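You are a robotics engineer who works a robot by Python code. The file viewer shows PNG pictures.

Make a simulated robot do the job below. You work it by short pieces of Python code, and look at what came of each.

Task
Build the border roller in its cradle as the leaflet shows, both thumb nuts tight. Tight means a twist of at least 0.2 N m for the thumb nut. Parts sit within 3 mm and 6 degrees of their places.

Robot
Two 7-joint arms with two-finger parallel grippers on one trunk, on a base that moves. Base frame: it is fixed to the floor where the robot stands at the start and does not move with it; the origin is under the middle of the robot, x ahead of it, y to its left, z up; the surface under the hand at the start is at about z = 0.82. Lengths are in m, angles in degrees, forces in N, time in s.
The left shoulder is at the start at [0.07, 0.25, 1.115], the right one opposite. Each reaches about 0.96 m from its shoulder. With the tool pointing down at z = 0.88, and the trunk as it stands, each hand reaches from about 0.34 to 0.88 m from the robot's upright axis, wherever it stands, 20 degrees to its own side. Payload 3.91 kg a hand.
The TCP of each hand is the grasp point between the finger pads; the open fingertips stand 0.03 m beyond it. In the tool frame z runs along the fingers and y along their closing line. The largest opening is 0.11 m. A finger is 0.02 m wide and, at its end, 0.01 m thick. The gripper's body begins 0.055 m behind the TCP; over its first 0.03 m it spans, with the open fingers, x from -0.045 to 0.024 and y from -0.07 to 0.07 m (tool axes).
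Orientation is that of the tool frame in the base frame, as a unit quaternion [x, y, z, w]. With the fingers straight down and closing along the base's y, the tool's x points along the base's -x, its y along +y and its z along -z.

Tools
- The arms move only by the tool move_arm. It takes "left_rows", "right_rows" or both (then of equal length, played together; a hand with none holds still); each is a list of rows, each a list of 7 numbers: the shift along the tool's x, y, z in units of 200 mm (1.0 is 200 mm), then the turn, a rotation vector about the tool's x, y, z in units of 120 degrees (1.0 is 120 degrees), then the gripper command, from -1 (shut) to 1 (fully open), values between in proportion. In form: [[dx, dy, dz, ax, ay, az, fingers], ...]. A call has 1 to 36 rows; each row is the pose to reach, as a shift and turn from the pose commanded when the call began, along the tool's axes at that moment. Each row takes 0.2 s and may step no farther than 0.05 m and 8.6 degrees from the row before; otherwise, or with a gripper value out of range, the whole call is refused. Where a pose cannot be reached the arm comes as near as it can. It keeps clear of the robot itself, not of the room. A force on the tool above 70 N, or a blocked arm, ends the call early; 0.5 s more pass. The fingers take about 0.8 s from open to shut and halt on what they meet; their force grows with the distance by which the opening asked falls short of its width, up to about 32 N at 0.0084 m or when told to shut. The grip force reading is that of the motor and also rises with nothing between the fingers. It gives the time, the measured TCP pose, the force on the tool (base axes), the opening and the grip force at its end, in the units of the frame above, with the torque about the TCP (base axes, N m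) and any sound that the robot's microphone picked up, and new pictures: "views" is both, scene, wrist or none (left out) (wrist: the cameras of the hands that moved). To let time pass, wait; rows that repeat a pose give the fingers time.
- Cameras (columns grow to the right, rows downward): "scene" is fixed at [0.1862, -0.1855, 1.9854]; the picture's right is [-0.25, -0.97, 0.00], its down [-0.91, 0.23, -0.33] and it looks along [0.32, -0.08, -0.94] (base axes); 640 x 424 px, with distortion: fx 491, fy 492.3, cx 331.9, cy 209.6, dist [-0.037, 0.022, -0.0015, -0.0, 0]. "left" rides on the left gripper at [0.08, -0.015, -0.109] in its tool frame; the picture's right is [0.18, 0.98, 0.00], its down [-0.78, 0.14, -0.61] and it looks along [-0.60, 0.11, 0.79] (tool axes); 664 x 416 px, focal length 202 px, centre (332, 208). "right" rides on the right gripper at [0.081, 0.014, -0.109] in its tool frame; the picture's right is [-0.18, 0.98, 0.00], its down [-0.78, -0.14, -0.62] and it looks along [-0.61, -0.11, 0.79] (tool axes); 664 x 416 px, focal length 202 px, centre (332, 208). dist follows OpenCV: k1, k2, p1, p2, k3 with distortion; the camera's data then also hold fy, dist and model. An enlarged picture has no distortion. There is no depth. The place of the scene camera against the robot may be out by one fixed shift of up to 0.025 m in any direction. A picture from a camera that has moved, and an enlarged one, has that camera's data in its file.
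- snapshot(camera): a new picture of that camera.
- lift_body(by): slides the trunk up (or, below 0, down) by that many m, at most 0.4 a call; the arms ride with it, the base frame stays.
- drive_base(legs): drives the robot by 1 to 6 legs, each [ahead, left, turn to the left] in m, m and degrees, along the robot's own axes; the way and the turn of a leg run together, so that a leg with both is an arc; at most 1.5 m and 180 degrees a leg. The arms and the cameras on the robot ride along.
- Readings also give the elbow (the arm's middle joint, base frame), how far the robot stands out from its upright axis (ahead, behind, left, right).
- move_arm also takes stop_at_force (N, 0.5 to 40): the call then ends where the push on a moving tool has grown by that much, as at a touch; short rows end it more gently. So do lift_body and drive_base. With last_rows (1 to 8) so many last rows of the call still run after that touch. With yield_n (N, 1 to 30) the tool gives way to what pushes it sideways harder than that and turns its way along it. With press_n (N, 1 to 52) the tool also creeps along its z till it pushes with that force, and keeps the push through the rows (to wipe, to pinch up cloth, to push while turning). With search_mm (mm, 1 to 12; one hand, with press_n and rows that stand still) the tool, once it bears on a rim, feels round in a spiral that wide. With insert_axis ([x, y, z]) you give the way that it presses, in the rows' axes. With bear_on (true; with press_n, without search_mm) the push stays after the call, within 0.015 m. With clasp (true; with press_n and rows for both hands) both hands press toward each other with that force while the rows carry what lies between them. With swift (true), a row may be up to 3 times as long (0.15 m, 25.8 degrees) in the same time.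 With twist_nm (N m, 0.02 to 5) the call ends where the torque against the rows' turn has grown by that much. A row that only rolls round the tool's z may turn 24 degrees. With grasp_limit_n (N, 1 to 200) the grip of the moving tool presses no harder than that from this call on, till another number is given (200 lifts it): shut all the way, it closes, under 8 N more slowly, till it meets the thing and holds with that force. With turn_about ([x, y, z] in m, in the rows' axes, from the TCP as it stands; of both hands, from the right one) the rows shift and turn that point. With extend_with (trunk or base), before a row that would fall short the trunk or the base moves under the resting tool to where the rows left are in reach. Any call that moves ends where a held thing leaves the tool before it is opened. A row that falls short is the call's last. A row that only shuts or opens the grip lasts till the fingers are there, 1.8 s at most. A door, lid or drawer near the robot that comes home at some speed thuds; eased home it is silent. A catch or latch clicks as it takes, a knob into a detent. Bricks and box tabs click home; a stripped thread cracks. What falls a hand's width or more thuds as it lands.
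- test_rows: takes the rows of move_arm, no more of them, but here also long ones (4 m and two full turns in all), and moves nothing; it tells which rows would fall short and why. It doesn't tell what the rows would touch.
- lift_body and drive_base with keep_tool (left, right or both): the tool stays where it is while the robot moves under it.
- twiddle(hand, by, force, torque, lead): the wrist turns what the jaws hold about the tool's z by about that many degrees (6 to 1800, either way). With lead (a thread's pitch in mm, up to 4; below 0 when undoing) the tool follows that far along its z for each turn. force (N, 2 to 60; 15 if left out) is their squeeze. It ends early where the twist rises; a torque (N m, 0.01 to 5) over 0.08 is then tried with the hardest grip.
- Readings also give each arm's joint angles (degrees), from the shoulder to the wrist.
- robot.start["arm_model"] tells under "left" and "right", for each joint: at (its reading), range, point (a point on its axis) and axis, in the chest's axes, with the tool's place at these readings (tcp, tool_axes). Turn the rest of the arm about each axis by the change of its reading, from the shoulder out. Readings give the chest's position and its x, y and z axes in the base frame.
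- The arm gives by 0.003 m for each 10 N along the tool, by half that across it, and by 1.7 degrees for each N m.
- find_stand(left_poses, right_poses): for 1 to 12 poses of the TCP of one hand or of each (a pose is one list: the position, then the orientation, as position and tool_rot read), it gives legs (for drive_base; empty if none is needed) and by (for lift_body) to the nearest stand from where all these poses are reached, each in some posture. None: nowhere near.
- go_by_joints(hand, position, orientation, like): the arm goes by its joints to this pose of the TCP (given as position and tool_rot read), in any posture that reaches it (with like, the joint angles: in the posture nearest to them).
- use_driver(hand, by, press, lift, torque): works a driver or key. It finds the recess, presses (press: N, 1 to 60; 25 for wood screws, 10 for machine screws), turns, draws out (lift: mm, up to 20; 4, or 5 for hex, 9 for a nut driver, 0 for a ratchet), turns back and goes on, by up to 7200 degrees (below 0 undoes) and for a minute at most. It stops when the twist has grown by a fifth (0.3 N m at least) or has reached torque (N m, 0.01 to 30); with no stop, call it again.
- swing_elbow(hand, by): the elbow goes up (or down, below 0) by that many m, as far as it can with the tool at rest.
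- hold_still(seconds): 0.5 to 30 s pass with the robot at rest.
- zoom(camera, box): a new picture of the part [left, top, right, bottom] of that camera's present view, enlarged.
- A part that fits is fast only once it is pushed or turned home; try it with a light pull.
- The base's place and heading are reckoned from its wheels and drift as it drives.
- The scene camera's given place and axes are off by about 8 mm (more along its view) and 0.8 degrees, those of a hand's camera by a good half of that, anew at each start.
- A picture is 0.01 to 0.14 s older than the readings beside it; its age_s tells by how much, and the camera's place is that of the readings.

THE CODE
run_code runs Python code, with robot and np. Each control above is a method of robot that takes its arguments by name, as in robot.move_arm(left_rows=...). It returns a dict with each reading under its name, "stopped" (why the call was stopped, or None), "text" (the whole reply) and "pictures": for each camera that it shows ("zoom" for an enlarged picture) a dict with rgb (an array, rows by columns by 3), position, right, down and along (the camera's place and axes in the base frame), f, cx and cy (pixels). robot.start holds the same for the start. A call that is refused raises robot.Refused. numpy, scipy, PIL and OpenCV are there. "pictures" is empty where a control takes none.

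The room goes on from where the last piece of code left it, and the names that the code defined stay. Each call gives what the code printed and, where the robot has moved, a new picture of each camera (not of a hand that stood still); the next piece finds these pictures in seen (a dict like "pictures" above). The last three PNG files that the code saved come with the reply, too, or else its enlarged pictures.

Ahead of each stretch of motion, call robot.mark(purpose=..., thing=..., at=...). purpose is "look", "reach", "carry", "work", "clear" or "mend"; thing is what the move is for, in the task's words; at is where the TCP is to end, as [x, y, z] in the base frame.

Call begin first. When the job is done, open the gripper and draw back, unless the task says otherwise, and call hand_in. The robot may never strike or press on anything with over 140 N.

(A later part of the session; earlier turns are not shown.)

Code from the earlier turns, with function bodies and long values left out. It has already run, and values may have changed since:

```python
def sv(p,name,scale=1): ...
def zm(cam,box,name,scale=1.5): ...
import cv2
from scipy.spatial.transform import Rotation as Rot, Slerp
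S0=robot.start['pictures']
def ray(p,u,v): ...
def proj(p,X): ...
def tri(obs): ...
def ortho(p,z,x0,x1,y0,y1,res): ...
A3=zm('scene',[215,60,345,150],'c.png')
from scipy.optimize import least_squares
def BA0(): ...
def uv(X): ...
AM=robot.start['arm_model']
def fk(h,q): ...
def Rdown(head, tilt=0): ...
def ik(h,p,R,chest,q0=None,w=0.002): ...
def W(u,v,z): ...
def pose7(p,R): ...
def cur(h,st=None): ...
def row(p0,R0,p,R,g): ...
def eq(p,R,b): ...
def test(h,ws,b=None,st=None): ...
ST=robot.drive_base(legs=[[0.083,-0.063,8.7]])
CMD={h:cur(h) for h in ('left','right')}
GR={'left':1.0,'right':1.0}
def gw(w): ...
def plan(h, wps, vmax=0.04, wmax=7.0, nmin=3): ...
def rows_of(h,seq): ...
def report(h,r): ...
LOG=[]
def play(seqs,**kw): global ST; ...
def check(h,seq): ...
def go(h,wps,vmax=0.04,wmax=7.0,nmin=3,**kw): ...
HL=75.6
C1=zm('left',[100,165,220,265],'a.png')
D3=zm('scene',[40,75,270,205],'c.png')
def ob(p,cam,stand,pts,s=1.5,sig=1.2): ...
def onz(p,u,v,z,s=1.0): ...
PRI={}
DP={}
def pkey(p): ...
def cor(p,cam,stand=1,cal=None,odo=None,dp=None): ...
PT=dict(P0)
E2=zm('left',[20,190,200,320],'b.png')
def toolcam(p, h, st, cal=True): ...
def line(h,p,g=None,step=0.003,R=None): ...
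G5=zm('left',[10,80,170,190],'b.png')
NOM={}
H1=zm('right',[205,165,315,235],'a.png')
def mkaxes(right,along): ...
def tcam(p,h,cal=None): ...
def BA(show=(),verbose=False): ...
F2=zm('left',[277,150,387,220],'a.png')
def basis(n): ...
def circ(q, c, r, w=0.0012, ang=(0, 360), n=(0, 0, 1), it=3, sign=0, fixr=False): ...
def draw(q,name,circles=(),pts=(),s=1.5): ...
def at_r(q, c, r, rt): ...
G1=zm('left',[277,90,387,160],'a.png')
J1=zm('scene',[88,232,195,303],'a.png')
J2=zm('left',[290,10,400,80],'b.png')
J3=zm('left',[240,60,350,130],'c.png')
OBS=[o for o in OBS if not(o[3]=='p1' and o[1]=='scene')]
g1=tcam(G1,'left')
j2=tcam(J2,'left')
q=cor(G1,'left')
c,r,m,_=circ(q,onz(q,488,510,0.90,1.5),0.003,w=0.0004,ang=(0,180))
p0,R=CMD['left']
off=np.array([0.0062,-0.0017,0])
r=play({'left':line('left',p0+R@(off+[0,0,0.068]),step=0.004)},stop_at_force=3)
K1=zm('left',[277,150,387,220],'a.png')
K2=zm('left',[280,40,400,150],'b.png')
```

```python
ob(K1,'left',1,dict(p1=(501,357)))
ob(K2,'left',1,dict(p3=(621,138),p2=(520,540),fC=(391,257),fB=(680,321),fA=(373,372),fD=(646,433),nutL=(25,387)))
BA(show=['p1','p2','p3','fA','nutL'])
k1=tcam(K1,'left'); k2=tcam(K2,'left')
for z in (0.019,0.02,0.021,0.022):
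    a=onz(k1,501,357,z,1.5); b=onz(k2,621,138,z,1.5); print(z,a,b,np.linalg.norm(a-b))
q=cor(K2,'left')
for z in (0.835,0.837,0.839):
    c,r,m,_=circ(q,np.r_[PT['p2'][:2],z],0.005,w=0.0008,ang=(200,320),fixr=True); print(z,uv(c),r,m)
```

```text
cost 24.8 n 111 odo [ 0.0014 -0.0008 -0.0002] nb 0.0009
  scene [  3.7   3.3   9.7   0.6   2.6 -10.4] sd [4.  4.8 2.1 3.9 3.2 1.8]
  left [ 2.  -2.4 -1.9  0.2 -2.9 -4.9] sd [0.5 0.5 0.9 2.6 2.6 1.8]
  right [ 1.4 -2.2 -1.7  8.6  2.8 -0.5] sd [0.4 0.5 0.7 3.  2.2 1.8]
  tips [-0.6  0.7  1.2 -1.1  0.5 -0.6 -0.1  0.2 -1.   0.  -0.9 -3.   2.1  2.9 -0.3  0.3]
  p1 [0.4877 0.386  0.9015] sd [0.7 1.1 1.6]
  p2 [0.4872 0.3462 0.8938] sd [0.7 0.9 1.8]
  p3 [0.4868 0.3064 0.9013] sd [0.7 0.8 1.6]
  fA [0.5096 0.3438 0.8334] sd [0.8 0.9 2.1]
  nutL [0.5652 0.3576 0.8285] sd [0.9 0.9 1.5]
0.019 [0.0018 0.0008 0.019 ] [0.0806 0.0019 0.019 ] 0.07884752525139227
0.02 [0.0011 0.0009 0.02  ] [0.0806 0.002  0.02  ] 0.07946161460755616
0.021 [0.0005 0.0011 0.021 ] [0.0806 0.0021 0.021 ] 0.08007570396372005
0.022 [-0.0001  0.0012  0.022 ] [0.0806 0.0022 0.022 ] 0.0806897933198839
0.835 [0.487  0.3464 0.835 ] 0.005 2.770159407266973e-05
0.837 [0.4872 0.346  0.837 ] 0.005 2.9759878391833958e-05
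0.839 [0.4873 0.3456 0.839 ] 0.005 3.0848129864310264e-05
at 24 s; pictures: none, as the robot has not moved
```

```python
def relevel(h,n=4):
    # take the mean of the last orientation residuals into the commanded pose
    L=[l for l in LOG if l[0]==h][-n:]
    rv=np.mean([Rot.from_matrix(l[2][1]@l[1][1].T).as_rotvec() for l in L],0); dp=np.mean([l[2][0]-l[1][0] for l in L],0)
    CMD[h]=(CMD[h][0]+dp,Rot.from_rotvec(rv).as_matrix()@CMD[h][1]); print('relevel',np.round(np.degrees(rv),2),np.round(uv(dp)*1000,1)); return dp
relevel('left',3)
p0,_=CMD['left']; R=Rdown(HL)
p1=p0+R@np.array([-0.0003,0.0012,0.0]); 
seq=[(p1+[0,0,-0.0005],R,-1)]+[(p1+[0,0,-dz],R,-1) for dz in np.arange(0.003,0.0601,0.003)]
r=play({'left':seq},stop_at_force=5)
K3=zm('left',[250,130,430,250],'a.png')
```

```text
relevel [-0.2  -0.49  0.16] [-1.6  2.2 -0.6]
left t 28.5 stop stopped in row 21 (left hand): the force on the tool changed by as much as was asked; the commanded pose now lies on the row's line, as far along as the tool got | uvz [0.4871 0.3883 0.8665] res mm [0. 0. 0.] deg [-0.09 -0.07  0.18] F uvz [-0.6 -1.  -0.9] M [0.02, -0.02, 0.01] w 0.0506 gf 31.8 q [88.7, 51.8, -97.4, 114.0, -94.4, 82.4, -50.5]
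    ["left joints allow a turn about the tool's z of: [120.0, -220.0]", "stopped in row 21 (left hand): the force on the tool changed by as much as was asked; the commanded pose now lies on the row's line, as far along as the tool got"]
at 29 s; pictures: scene, left, a.png
```

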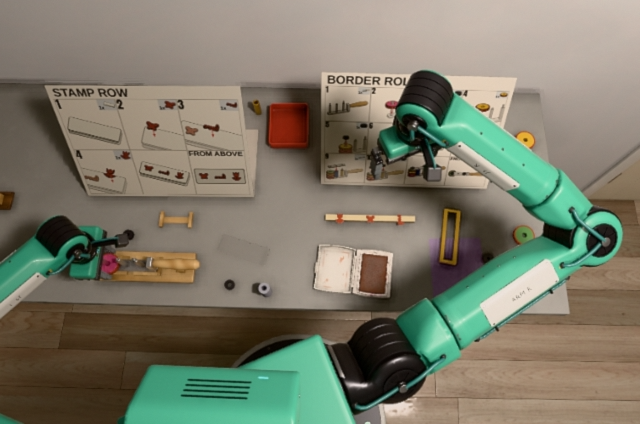

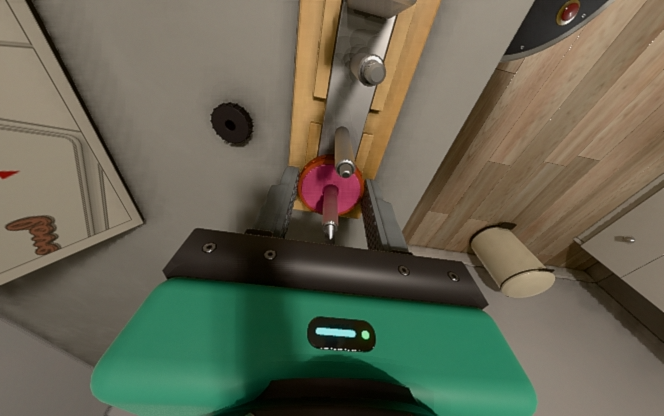

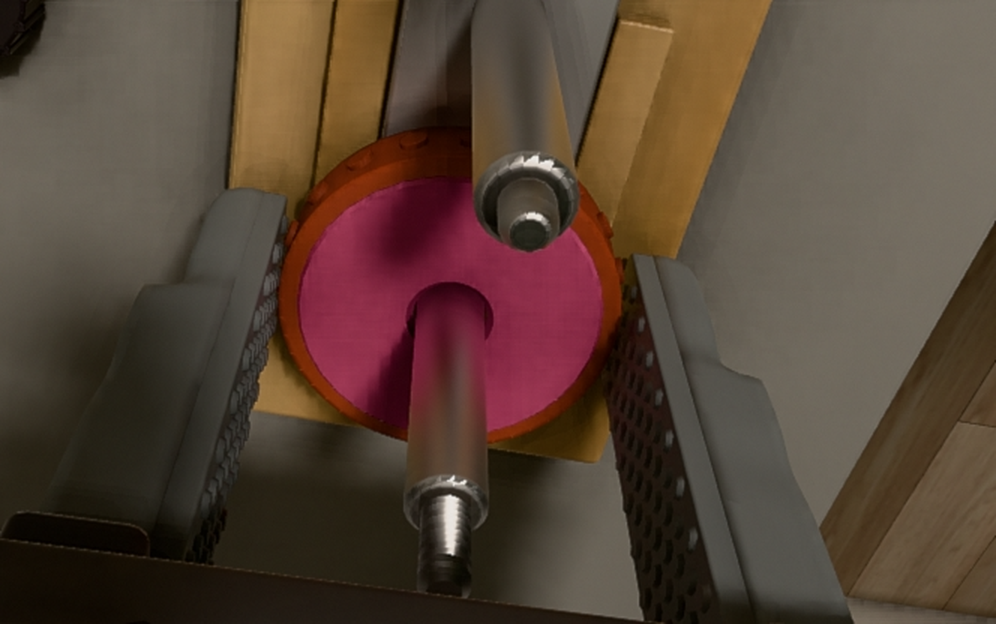

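```python
p0,R=CMD['left']; print(uv(p0))
POST1L=p0+R@np.array([0.0009,-0.0002,0]); print('post1 by left hand',uv(POST1L))
robot.mark(purpose='clear',thing='pink wheel',at=list(p0+[0,0,0.08]))
GR['left']=gw(0.064)
s1=[(p0,R,gw(0.064))]*3
s2=plan('left',[(p0+[0,0,0.05],R,gw(0.064)),(W(0.48,0.32,0.955),R,gw(0.06)),(W(0.45,0.13,0.935),R,gw(0.045)),(W(0.4463,0.0995,0.89),R,gw(0.042)),(W(0.4463,0.0995,0.857),R,gw(0.040))],vmax=0.035)
print(check('left',s2))
robot.mark(purpose='reach',thing='spacer',at=list(W(0.4463,0.0995,0.85)))
r=play({'left':s1+s2})
F4=zm('left',[277,150,387,220],'a.png')
F5=zm('left',[300,20,470,130],'b.png')
zm('scene',[88,232,195,303],'c.png');
```

```text
[0.4871 0.3883 0.8665]
post1 by left hand [0.4873 0.3874 0.8665]
every row is in reach
left t 32.8 stop None | uvz [0.4502 0.1008 0.8563] res mm [ 3.9  1.3 -0.7] deg [ 0.16 -0.02 -0.14] F uvz [-0.1 -0.4 -0.2] M [-0.01, 0.02, -0.01] w 0.0405 gf 0.0 q [88.8, 16.0, -100.1, 122.6, -96.9, 82.0, -6.1]
    ["left joints allow a turn about the tool's z of: [160.0, -180.0]"]
at 33 s; pictures: scene, left, a.png, b.png, c.png
```

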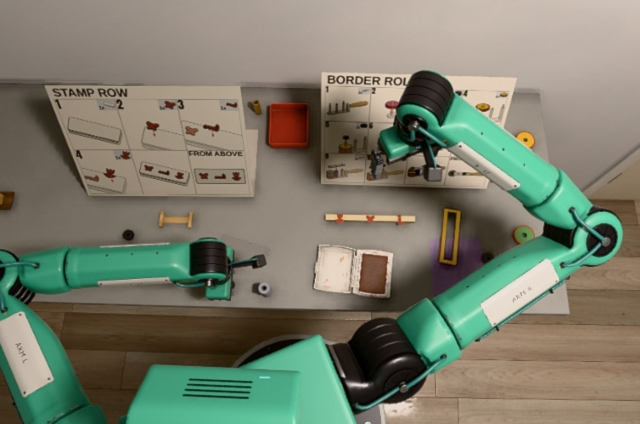

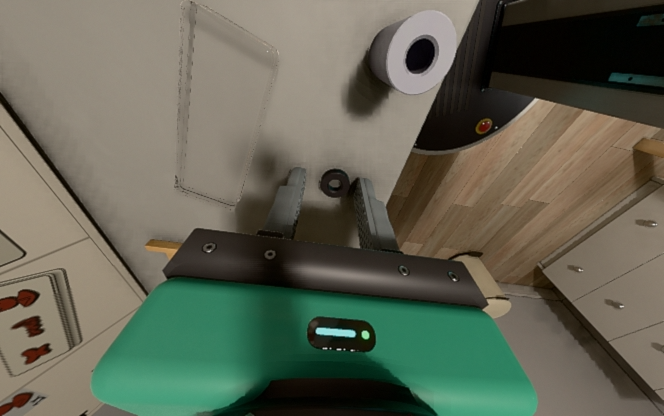

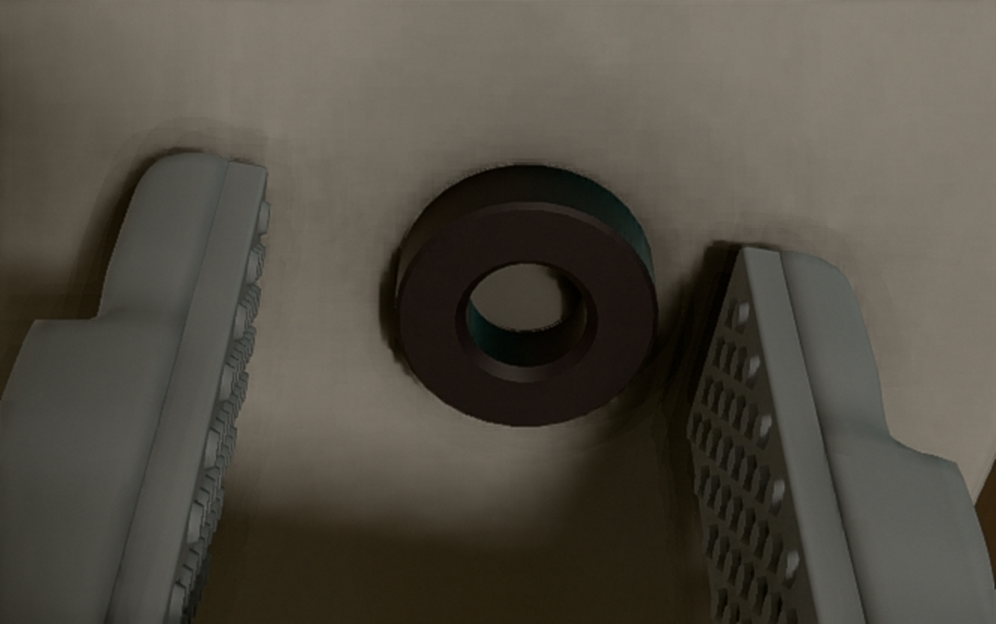

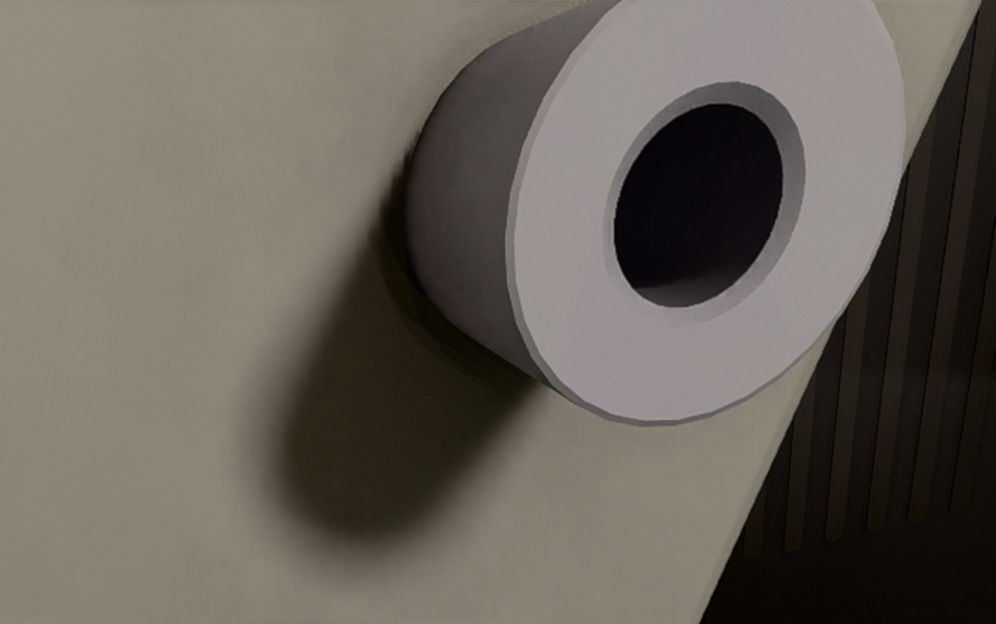

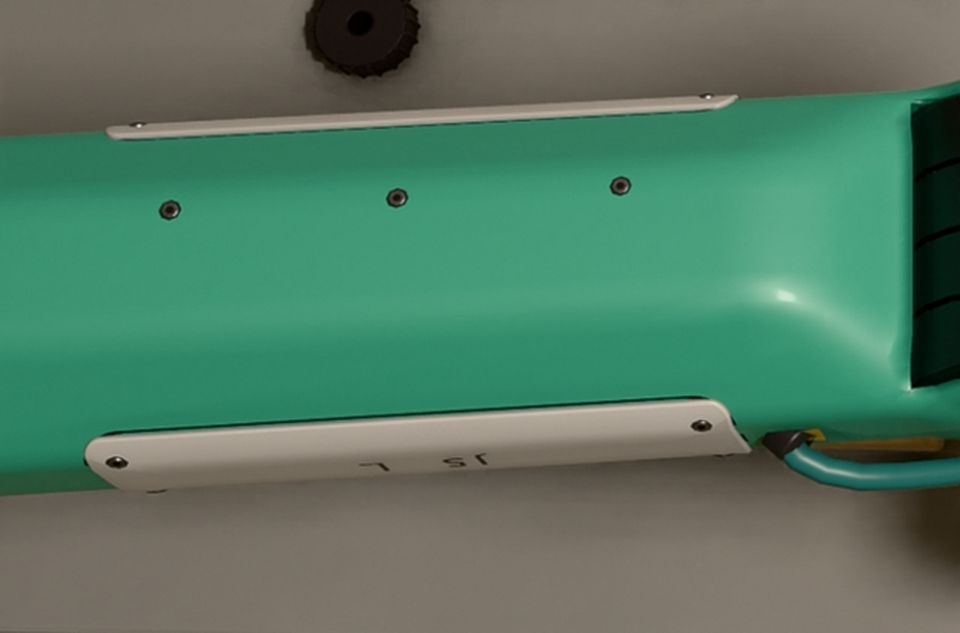

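```python
def bright(q,g=0.55):
    q=dict(q); q['rgb']=(255*(q['rgb']/255.)**g).astype(np.uint8); return q
e=bright(tcam(F4,'left'))
c,r,m,_=circ(e,onz(e,527,320,0.029,1.5),0.012,ang=(100,260),w=0.001); print('outer top',c,r,m)
cb,rb,m,_=circ(e,c+[0,0,0.006],0.012,ang=(-60,60),w=0.001); print('outer bottom',cb,rb,m)
c2,r2,m,_=circ(e,c,0.0064,w=0.0006); print('chamfer',c2,r2,m)
draw(e,'a.png',[(c,r),(cb,rb),(c2,r2)])
print(NOM['left'],cur('left')[0][2]-0.820)
ob(F4,'left',1,dict(sp1=(527,321))); ob(F5,'left',1,dict(roll=(705,202)))
BA(show=['sp1','roll'])
```

```text
outer top [-0.0003  0.0034  0.029 ] 0.01165483055635279 5.998936103341311e-05
outer bottom [0.0003 0.0034 0.035 ] 0.011750913622815587 2.49120783381079e-05
chamfer [-0.0006  0.0036  0.029 ] 0.006402349041421338 3.7654440163185227e-05
{'position': array([ 0.08  , -0.015 , -0.1094]), 'right': array([ 0.1771,  0.9842, -0.0002]), 'down': array([-0.7762,  0.1396, -0.6148]), 'along': array([-0.6051,  0.109 ,  0.7887])} 0.0363
cost 27.7 n 113 odo [ 0.0015 -0.0009  0.0001] nb 0.0009
  scene [  4.5   2.5  10.4  -0.1   1.8 -10.3] sd [3.9 4.7 2.  3.9 3.2 1.8]
  left [ 1.9 -2.5 -1.8 -0.  -2.7 -4.3] sd [0.4 0.5 0.9 2.6 2.4 1.8]
  right [ 1.3 -2.1 -1.6  9.2  3.5 -0.1] sd [0.4 0.5 0.7 2.9 2.2 1.8]
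  tips [-0.6  0.9  1.1 -1.2  0.5 -0.6 -0.1  0.3 -1.  -0.1 -1.  -2.9  2.   3.2 -0.3  0.1]
  sp1 [0.4462 0.1001 0.8267] sd [0.6 0.8 1.2]
  roll [0.4306 0.0114 0.8711] sd [0.6 0.7 1.1]
at 33 s; pictures: a.png
```

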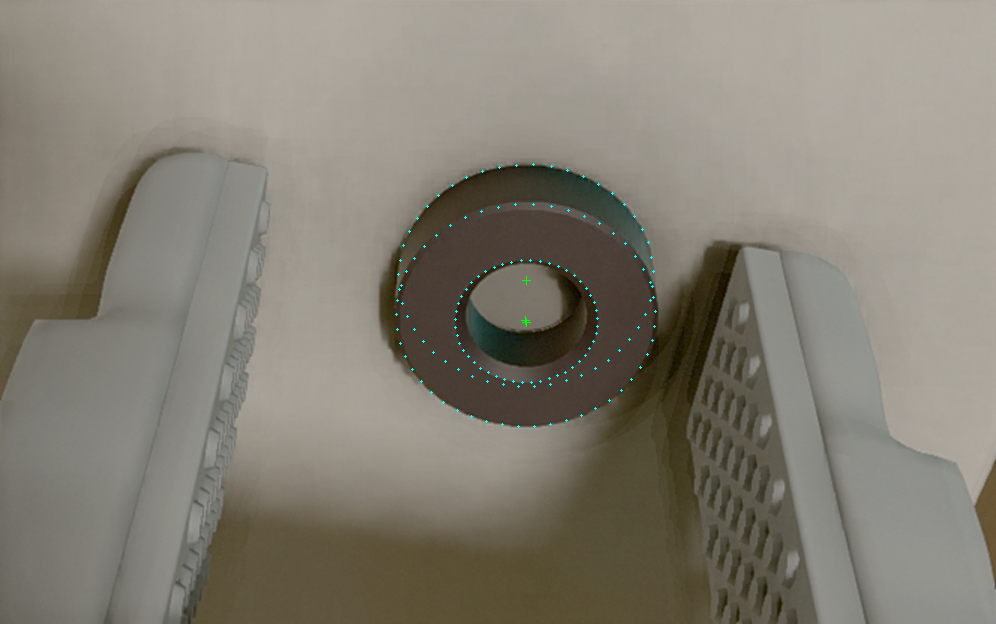

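```python
def intool(p,h,X):
    q=cor(p,h); t=tcam(p,h); Rw=np.stack([q['right'],q['down'],q['along']],1); Rt=np.stack([t['right'],t['down'],t['along']],1)
    return t['position']+Rt@Rw.T@(X-q['position'])
def grasp_seq(h,off,w,lift=True):
    p0,R=CMD[h]; p=p0+R@np.array(off); mid=p0+R@(np.array(off)*[0.9,0.9,0.6])
    seq=[(mid,R,min(GR[h],gw(w+0.012))),(p,R,gw(w+0.007)),(p,R,gw(w+0.006))]+[(p,R,gw(w-0.004)),(p,R,-1),(p,R,-1),(p,R,-1)]
    return seq,p
seq,p=grasp_seq('left',[-0.0004,0.0035,0.0060],0.024)
r=play({'left':seq})
F6=zm('left',[277,150,387,220],'a.png')
e=bright(tcam(F6,'left')); c2,r2,m,_=circ(e,np.array([0,0,0.0228]),0.0064,w=0.0012); print('chamfer',c2,r2,m)
draw(e,'a.png',[(c2,r2)])
if abs(c2[0])<0.002 and r['left_width']>0.02:
    R=Rdown(HL); robot.mark(purpose='carry',thing='spacer',at=[POST1L[0],POST1L[1],0.879])
    tgt=np.r_[POST1L[:2],0.940]
    go('left',[(p+[0,0,0.05],R,-1),(W(0.452,0.14,0.945),R,-1),(W(0.484,0.34,0.96),R,-1),(tgt,R,-1)],vmax=0.035)
    K4=zm('left',[277,130,387,220],'b.png'); K5=zm('left',[280,30,400,140],'c.png')
```

```text
left t 35.0 stop None | uvz [0.4444 0.1004 0.85  ] res mm [ 1.6  0.5 -1. ] deg [ 0.16 -0.02 -0.14] F uvz [-1.  -0.4  1.8] M [0.0, 0.02, 0.02] w 0.0225 gf 31.5 q [88.3, 16.2, -100.7, 123.3, -97.8, 81.7, -5.4]
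    ["left joints allow a turn about the tool's z of: [160.0, -180.0]"]
chamfer [-0.0003 -0.0001  0.0228] 0.00621215527791276 0.00011181653449170766
left t 37.8 stop None | uvz [0.4855 0.387  0.9399] res mm [-1.8 -0.4 -0.1] deg [ 0.14 -0.18 -0.14] F uvz [-0.4  0.2 -0.1] M [-0.02, 0.0, 0.0] w 0.0225 gf 32.0 q [95.0, 52.3, -93.1, 115.1, -87.2, 89.4, -50.6]
    ["left joints allow a turn about the tool's z of: [120.0, -220.0]"]
at 38 s; pictures: scene, left, a.png, b.png, c.png
```

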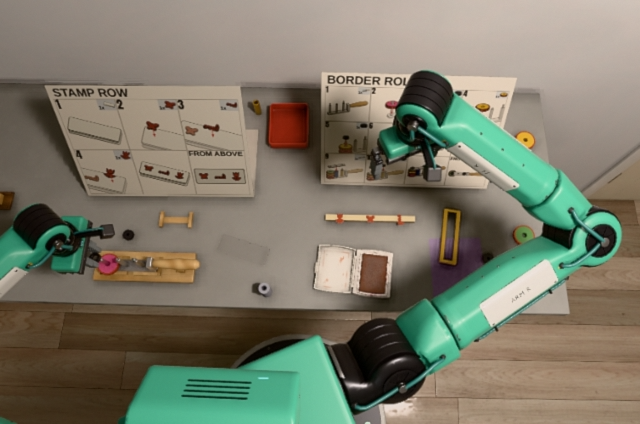

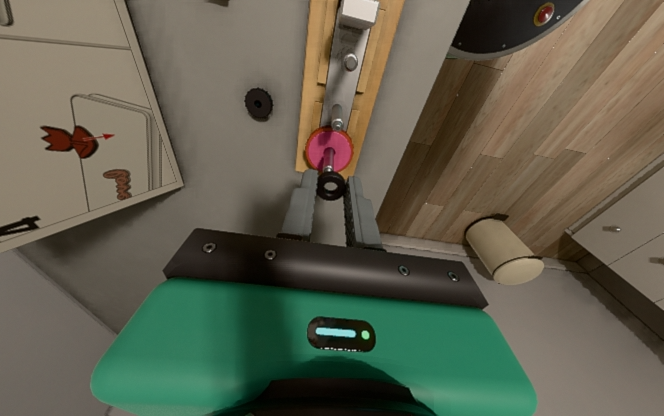

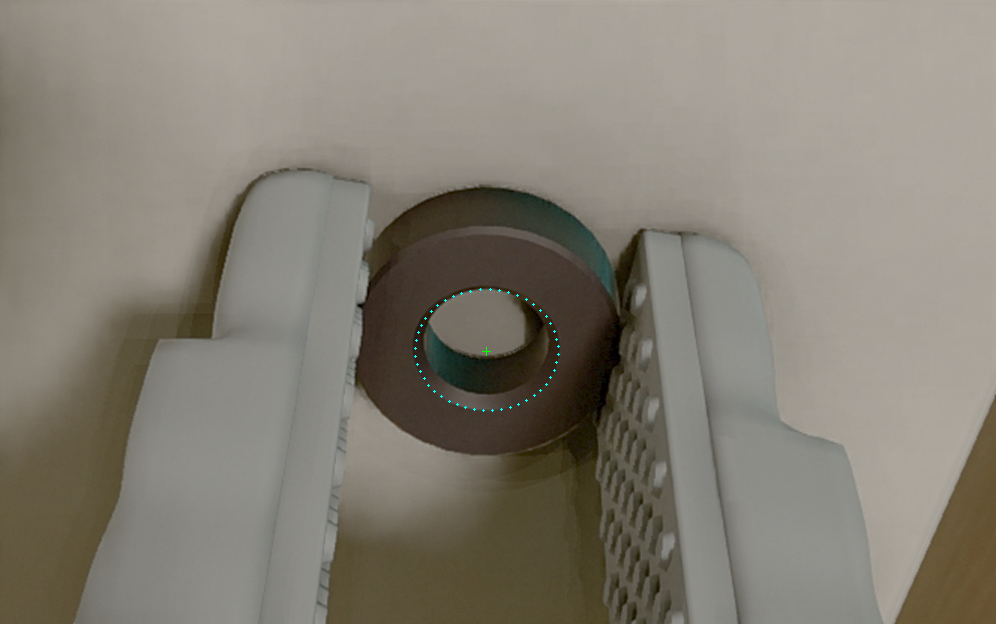

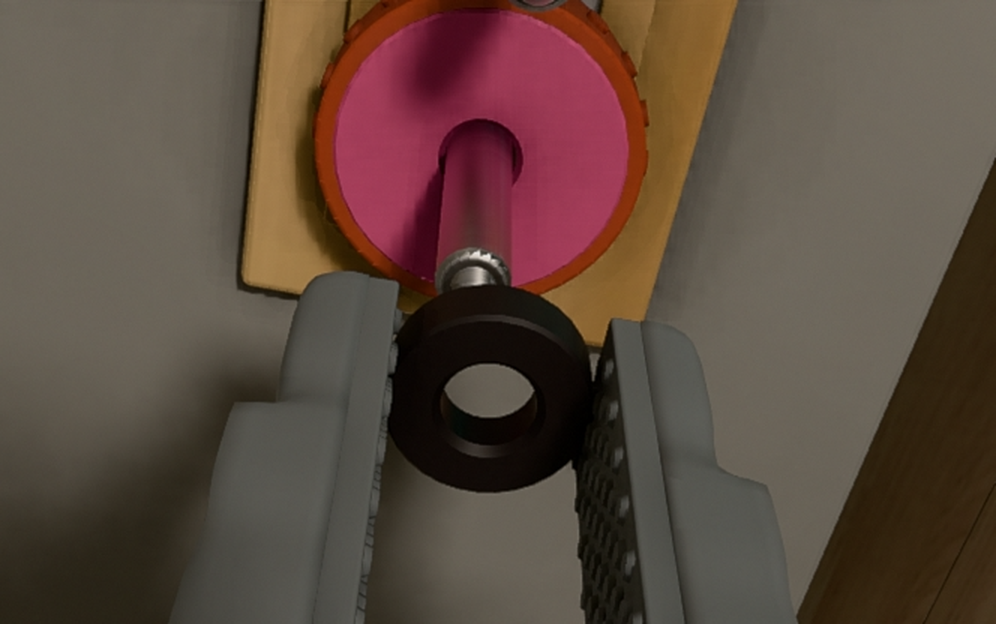

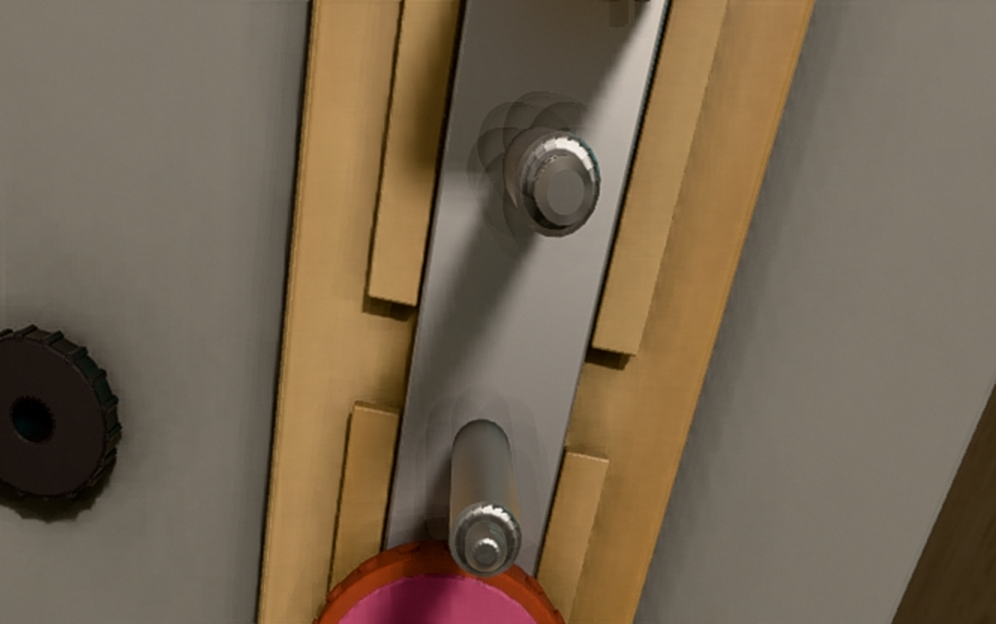

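```python
def locate(h,obs,names=('p1','p2','p3'),sig=1.5):
    # obs: [(pic,{name:(u,v)})]; gives named points in the tool frame
    P,R=cur(h)
    T=[(tcam(p,h),np.array([PT[n] for n in d]),np.array(list(d.values()))/1.5) for p,d in obs]
    def tf(x,X): return (X-(P+x[:3]))@(Rot.from_rotvec(x[3:]).as_matrix()@R)
    s=least_squares(lambda x:np.concatenate([((proj(t,tf(x,X))-px)/sig).ravel() for t,X,px in T]+[x[:3]/0.0015,x[3:]/0.004]),np.zeros(6),x_scale=0.001)
    print('pose fix mm',np.round(uv(s.x[:3])*1000,1),'deg',np.round(np.degrees(s.x[3:]),2),'res',np.round(s.fun[:-6]*sig,1))
    out={n:tf(s.x,PT[n]) for n in names}; print(out); return out,(P+s.x[:3],Rot.from_rotvec(s.x[3:]).as_matrix()@R)
o,_=locate('left',[(K5,dict(p3=(565,194),p2=(485,553),fC=(369,295),fB=(636,354),fA=(355,402),fD=(608,460),nutL=(33,419)))])
e=bright(tcam(K4,'left'),0.45); c2,r2,m,_=circ(e,np.array([0,0,0.0228]),0.0064,w=0.0006); print('chamfer',c2,r2,m)
c3,r3,m,_=circ(e,np.array([0,0,0.0235]),0.0117,w=0.0008,ang=(130,230),fixr=True); print('outer',c3,r3,m)
c4,r4,m,_=circ(e,np.r_[o['p1'][:2],0.092],0.022,w=0.002,ang=(40,320)); print('pink',c4,r4,m,at_r(e,c4,r4,0.022))
c5,r5,m,_=circ(e,o['p1']+[0,0,0.014],0.005,w=0.001,ang=(-100,100),fixr=True); print('shoulder',c5,r5,m)
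draw(e,'a.png',[(c2,r2),(c3,r3),(c4,r4),(c5,r5)])
```

```text
pose fix mm [-0.3 -1.5  1.4] deg [ 0.36 -0.03  0.12] res [-0.2 -1.7  0.2 -0.7  0.5  0.8  0.7  1.1 -0.4  1.  -0.2 -0.  -0.5  0.7]
{'p1': array([-0.0002, -0.0025,  0.0396]), 'p2': array([ 0.0396, -0.002 ,  0.047 ]), 'p3': array([ 0.0794, -0.0016,  0.0392])}
chamfer [-0.0003 -0.0001  0.0228] 0.006247195860950802 9.11002590940884e-05
outer [-0.0002 -0.0002  0.0235] 0.0117 3.706916752008356e-05
pink [ 0.0003 -0.002   0.092 ] 0.022132773908323373 8.982864103855744e-05 [ 0.0008 -0.0021  0.0908]
shoulder [-0.0013 -0.0026  0.0536] 0.005 0.00020076391285111682
at 38 s; pictures: a.png
```

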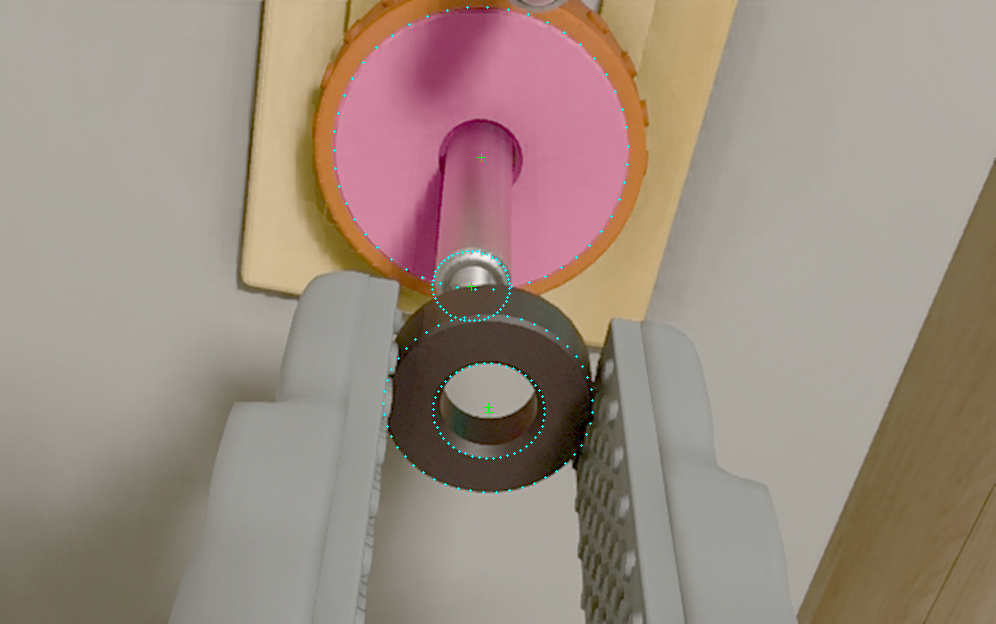

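```python
def slide(h,off,depth,force=5,first=0.005,step=0.004):
    p0,R=CMD[h]; p1=p0+R@np.array([off[0],off[1],0]); g=GR[h]
    seq=[(p1-[0,0,dz],R,g) for dz in np.r_[first*0.4,np.arange(first,depth,step),depth]]
    return play({h:seq},stop_at_force=force)
r=slide('left',(0.0001,-0.0023),0.066)
K6=zm('left',[250,130,430,250],'a.png')
```

```text
left t 41.9 stop stopped in row 18 (left hand): the force on the tool changed by as much as was asked; the commanded pose now lies on the row's line, as far along as the tool got | uvz [0.4891 0.388  0.8786] res mm [0. 0. 0.] deg [ 0.14 -0.18 -0.14] F uvz [ 0.6 -1.4  0.2] M [-0.04, -0.01, 0.0] w 0.0225 gf 31.8 q [88.8, 51.6, -96.0, 114.1, -93.8, 84.0, -50.5]
    ["left joints allow a turn about the tool's z of: [120.0, -220.0]", "stopped in row 18 (left hand): the force on the tool changed by as much as was asked; the commanded pose now lies on the row's line, as far along as the tool got"]
at 42 s; pictures: scene, left, a.png
```

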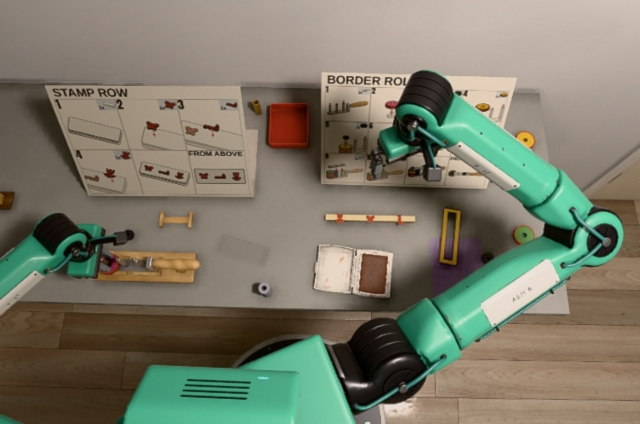

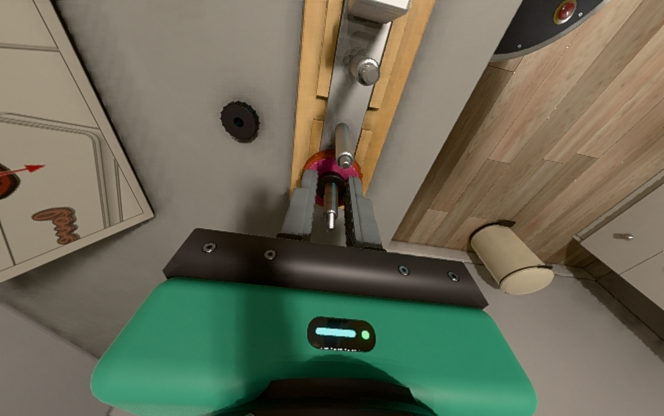

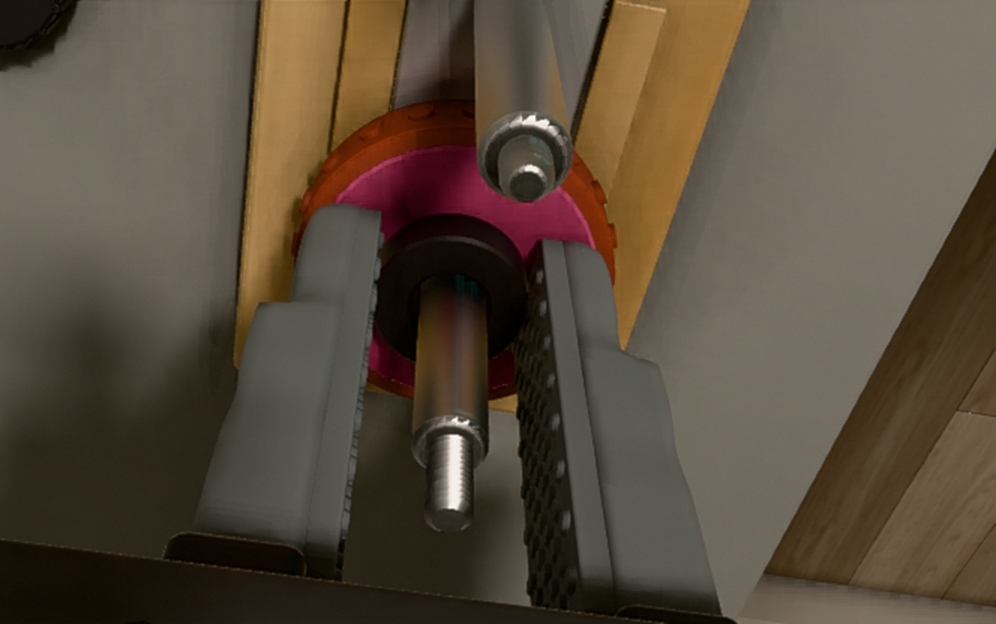

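```python
def chest_of(st): return np.array(st['chest position']),np.array(st['chest axes']).T
def frames(h,q,ch):
    m=AM[h]; R=np.eye(3); t=np.zeros(3); pts=[];axs=[]
    for i in range(7):
        p=np.array(m['point'][i]); a=np.array(m['axis'][i]); a=a/np.linalg.norm(a)
        pts.append(R@p+t); axs.append(R@a)
        Ri=Rot.from_rotvec(a*np.radians(q[i]-m['at'][i])).as_matrix(); t=R@(p-Ri@p)+t; R=R@Ri
    cp,cR=ch
    return cR@(R@np.array(m['tcp'])+t)+cp, cR@R@np.array(m['tool_axes']).T, np.array(pts)@cR.T+cp, np.array(axs)@cR.T
def ring(c,a,r,n=24):
    a=a/np.linalg.norm(a); e1=np.cross(a,[0.3,0.5,0.81]); e1/=np.linalg.norm(e1); e2=np.cross(a,e1); th=np.linspace(0,2*np.pi,n,endpoint=False)
    return c+r*(np.outer(np.cos(th),e1)+np.outer(np.sin(th),e2))
def boxp(lo,hi,n=(4,6,3)):
    g=np.stack(np.meshgrid(*[np.linspace(lo[i],hi[i],n[i]) for i in range(3)],indexing='ij'),-1).reshape(-1,3)
    return g[(np.isclose(g,lo)|np.isclose(g,hi)).sum(1)>=2]
def handpts(h,w):
    cy=NOM[h]['position'][1]
    P={'body':boxp(np.array([-0.045,-0.07,-0.125]),np.array([0.024,0.07,-0.055]),(5,9,5)),'cam':boxp(np.array([0.066,cy-0.018,-0.138]),np.array([0.108,cy+0.018,-0.098]),(3,3,3)),
       'fing':np.vstack([boxp(np.array([-0.01,w/2,0.0]),np.array([0.01,w/2+0.01,0.03]),(2,2,3)),boxp(np.array([-0.01,-w/2-0.01,0.0]),np.array([0.01,-w/2,0.03]),(2,2,3)),boxp(np.array([-0.011,w/2,-0.055]),np.array([0.011,w/2+0.018,0.0]),(2,2,5)),boxp(np.array([-0.011,-w/2-0.018,-0.055]),np.array([0.011,-w/2,0.0]),(2,2,5))])}
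    return P
def armpts(h,q,ch,w=0.04,pose=None):
    p,R,J,A=frames(h,q,ch)
    if pose is not None: d=pose[0]-p; p,R=pose; J=J+d
    out={k:v@R.T+p for k,v in handpts(h,w).items()}
    out['j7']=np.vstack([ring(p+R[:,2]*z,R[:,2],0.045) for z in (-0.13,-0.16)])
    out['drum']=np.vstack([ring(J[5]+A[5]*s,A[5],0.046) for s in (-0.055,0,0.055)]+[ring(J[5]+A[5]*s,A[5],0.02,8) for s in (-0.07,0.07)])
    d=J[5]-J[3]; out['fore']=np.vstack([ring(J[3]+d*s,d,0.047) for s in np.linspace(0.05,0.95,14)])
    out['elbow']=np.vstack([ring(J[3]+A[3]*s,A[3],0.058) for s in (-0.06,0,0.06)])
    d=J[3]-J[1]; out['upper']=np.vstack([ring(J[1]+d*s,d,0.058) for s in np.linspace(0.1,0.95,10)])
    return out
def overlay(q,name,sets,s=1.5):
    im=cv2.resize(q['rgb'],None,fx=s,fy=s,interpolation=cv2.INTER_CUBIC).copy(); cols=[(255,255,0),(255,0,255),(255,0,0),(0,128,255),(255,128,0),(255,255,255),(0,0,255),(200,200,0)]
    for S in sets:
        for i,(k,X) in enumerate(S.items()):
            X=X[(X-q['position'])@q['along']>0.02]
            for u,v in proj(q,X)*s:
                if abs(u)<5000 and abs(v)<5000: cv2.circle(im,(int(u),int(v)),1,cols[i%8],-1)
    sv(im,name)
CH=chest_of(ST)
for h in ('left','right'): print(frames(h,ST[h+'_joint angles'],CH)[0]-cur(h)[0])
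A={h:armpts(h,ST[h+'_joint angles'],CH,ST[h+'_width'],cur(h)) for h in ('left','right')}
z=robot.zoom(camera='scene',box=[355,55,545,195])['pictures']['zoom']; overlay(cor(z,'scene'),'a.png',[A['right']])
z=robot.zoom(camera='scene',box=[0,195,150,310])['pictures']['zoom']; overlay(cor(z,'scene'),'b.png',[A['left']])
M1=zm('right',[100,110,260,290],'c.png')
```

```text
[-0.0033 -0.0004  0.0013]
[-0.0027  0.0005  0.0013]
at 42 s; pictures: a.png, b.png, c.png
```

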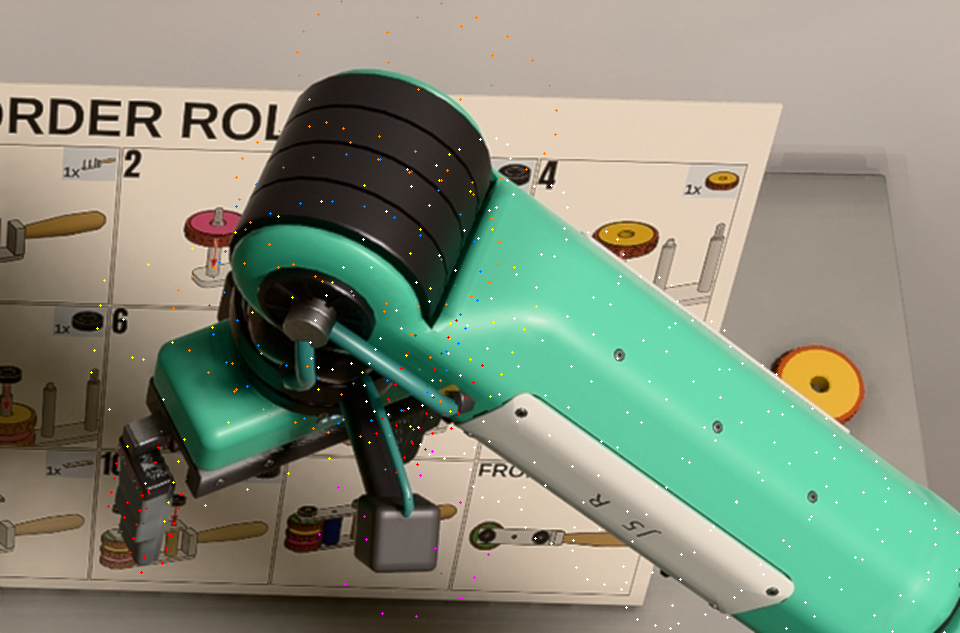

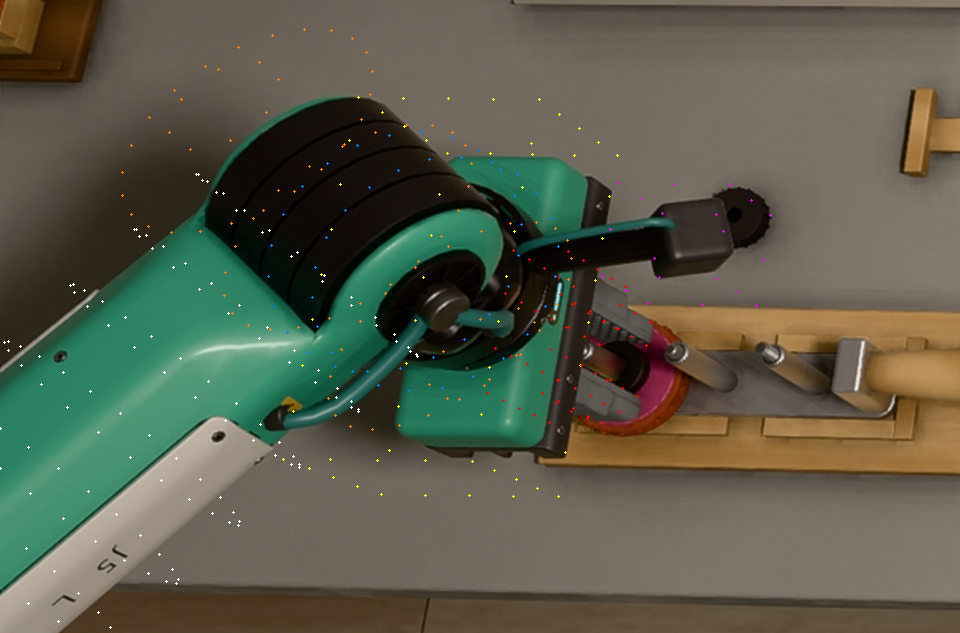

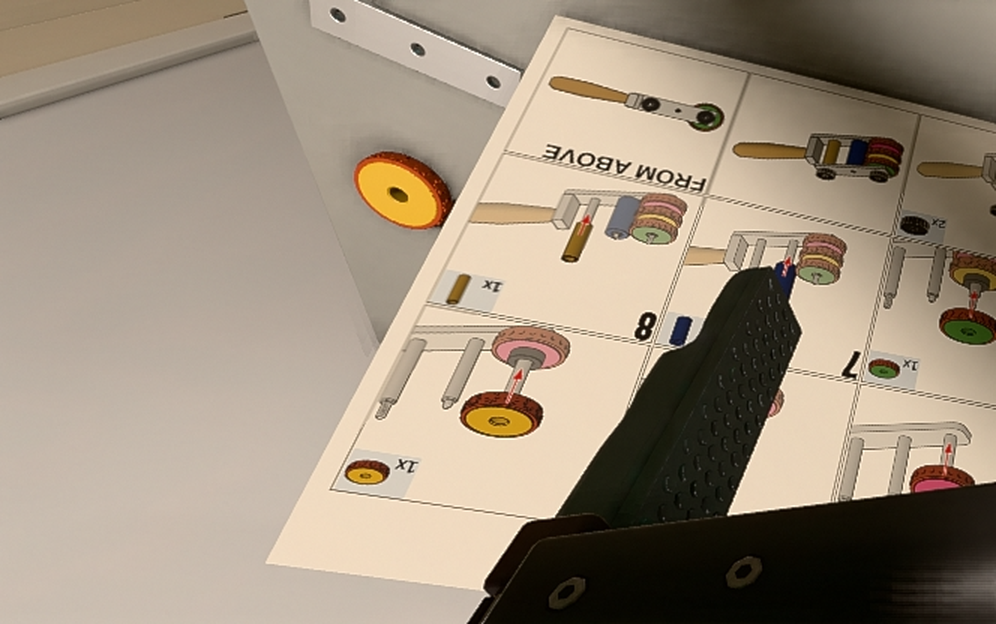

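```python
M2=robot.zoom(camera='scene',box=[355,55,545,195])['pictures']['zoom']
ob(M2,'scene',0,dict(lR_TR=(783,104),lR_BR=(644,604),yellow=(820,384)))
ob(M1,'right',1,dict(lR_TR=(266,563),lR_BR=(556,16),yellow=(399,194),pl_m=(418,49),pl_r=(338,15),pl_l=(493,82)))
PRI['yellow']=(PT['yellow']*[1,1,0]+[0,0,0.832],np.array([1,1,0.0005])); PRI['green']=(PT['green']*[1,1,0]+[0,0,0.832],np.array([1,1,0.0005]))
PRI['pink']=(PT['pink']*[1,1,0]+[0,0,0.832],np.array([1,1,0.0005])); PRI['sp1']=(PT['sp1']*[1,1,0]+[0,0,0.8275],np.array([1,1,0.0007])); PRI['sp2']=(PT['sp2']*[1,1,0]+[0,0,0.8275],np.array([1,1,0.0007]))
PRI['nutR']=(PT['nutR']*[1,1,0]+[0,0,0.829],np.array([1,1,0.001]))
BA(show=['lR_TR','lR_BR','lR_TL','lR_BL','lL_TR','lL_BR','yellow','green','pl_l','pl_m','pl_r','nutR','sp2','brass'])
# wall: foot line in two views
for p,cam,pts in [(A3,'scene',[(204,191),(768,203),(204,162),(768,174)]),(C1,'left',[(48,0),(420,622),(14,0),(385,622)]),(E2,'left',[(0,25),(550,622)]),(G5,'left',[(0,88),(385,622)]),(M2,'scene',[(884,175),(900,155)])]:
    print(cam,[np.round(uv(onz(cor(p,cam),u,v,0.82,1.5))[:2],3) for u,v in pts])
sc=cor(S0['scene'],'scene'); print('leaflet L left',uv(onz(cor(D3,'scene'),20,90,1.083,1.5)),uv(onz(cor(D3,'scene'),203,547,0.823,1.5)))
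ob(C1,'left',1,dict(trayFL=(300,88),trayNL=(915,168))); 
for z in (0.855,0.86,0.865): print(z,uv(onz(cor(C1,'left'),905,171,z,1.5)),uv(onz(cor(E2,'left'),845,244,z,1.5)),uv(onz(cor(A3,'scene'),405,586,z,1.5)),uv(onz(cor(A3,'scene'),675,586,z,1.5)),uv(onz(cor(A3,'scene'),412,308,z,1.5)))
```

```text
cost 28.5 n 122 odo [ 0.0015 -0.001   0.0001] nb 0.001
  scene [  5.7   2.6  10.7   0.2   0.8 -10.2] sd [3.5 4.3 1.8 3.6 2.8 1.6]
  left [ 2.  -2.5 -2.3 -0.7 -3.  -4.5] sd [0.4 0.4 0.7 2.5 2.2 1.7]
  right [ 1.3 -2.2 -1.9  8.5  3.4 -0.1] sd [0.4 0.5 0.7 2.7 2.  1.7]
  tips [-0.7  0.9  1.2 -1.1  0.6 -0.9 -0.   0.4 -1.1 -0.  -0.9 -2.9  2.   2.9 -0.4  0.1]
  lR_TR [ 0.8464 -0.5341  1.0849] sd [1.8 2.1 1.8]
  lR_BR [ 0.6994 -0.5347  0.8181] sd [2.3 4.1 7.2]
  lR_TL [ 0.8557 -0.1146  1.0838] sd [1.5 1.2 1.6]
  lR_BL [ 0.7055 -0.1108  0.8238] sd [0.8 0.7 1.2]
  lL_TR [0.8181 0.0562 1.084 ] sd [1.5 1.  1.7]
  lL_BR [0.6685 0.0565 0.8244] sd [0.7 0.7 1.2]
  yellow [ 0.8323 -0.6452  0.832 ] sd [1.6 1.7 0.5]
  green [ 0.5718 -0.6098  0.832 ] sd [1.4 1.5 0.5]
  pl_l [ 0.7442 -0.5735  0.8247] sd [2.2 3.7 5. ]
  pl_m [ 0.7342 -0.6127  0.8243] sd [1.9 3.6 4.4]
  pl_r [ 0.7242 -0.6516  0.8241] sd [1.8 3.6 4. ]
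  nutR [ 0.5141 -0.517   0.829 ] sd [1.4 1.5 1. ]
  sp2 [0.9192 0.1138 0.8273] sd [1.4 1.  0.6]
  brass [0.9121 0.059  0.8705] sd [1.2 0.8 0.8]
scene [array([0.991, 0.113]), array([ 0.988, -0.107]), array([1.004, 0.114]), array([ 1.001, -0.106])]
left [array([0.989, 0.033]), array([0.993, 0.243]), array([0.996, 0.034]), array([1.003, 0.245])]
left [array([0.977, 0.023]), array([0.992, 0.29 ])]
left [array([0.99 , 0.052]), array([0.992, 0.183])]
scene [array([ 0.981, -0.707]), array([ 0.995, -0.719])]
leaflet L left [0.8182 0.4758 1.083 ] [0.6674 0.4768 0.823 ]
0.855 [0.8055 0.0173 0.855 ] [0.8017 0.0134 0.855 ] [0.8023 0.021  0.855 ] [ 0.8034 -0.0767  0.855 ] [0.9178 0.0243 0.855 ]
0.86 [0.8029 0.0135 0.86  ] [0.7973 0.007  0.86  ] [0.7997 0.0202 0.86  ] [ 0.8008 -0.077   0.86  ] [0.9147 0.0236 0.86  ]
0.865 [0.8003 0.0096 0.865 ] [0.7929 0.0007 0.865 ] [0.7971 0.0195 0.865 ] [ 0.7982 -0.0772  0.865 ] [0.9116 0.0229 0.865 ]
at 42 s; pictures: 112_zoom.png
```

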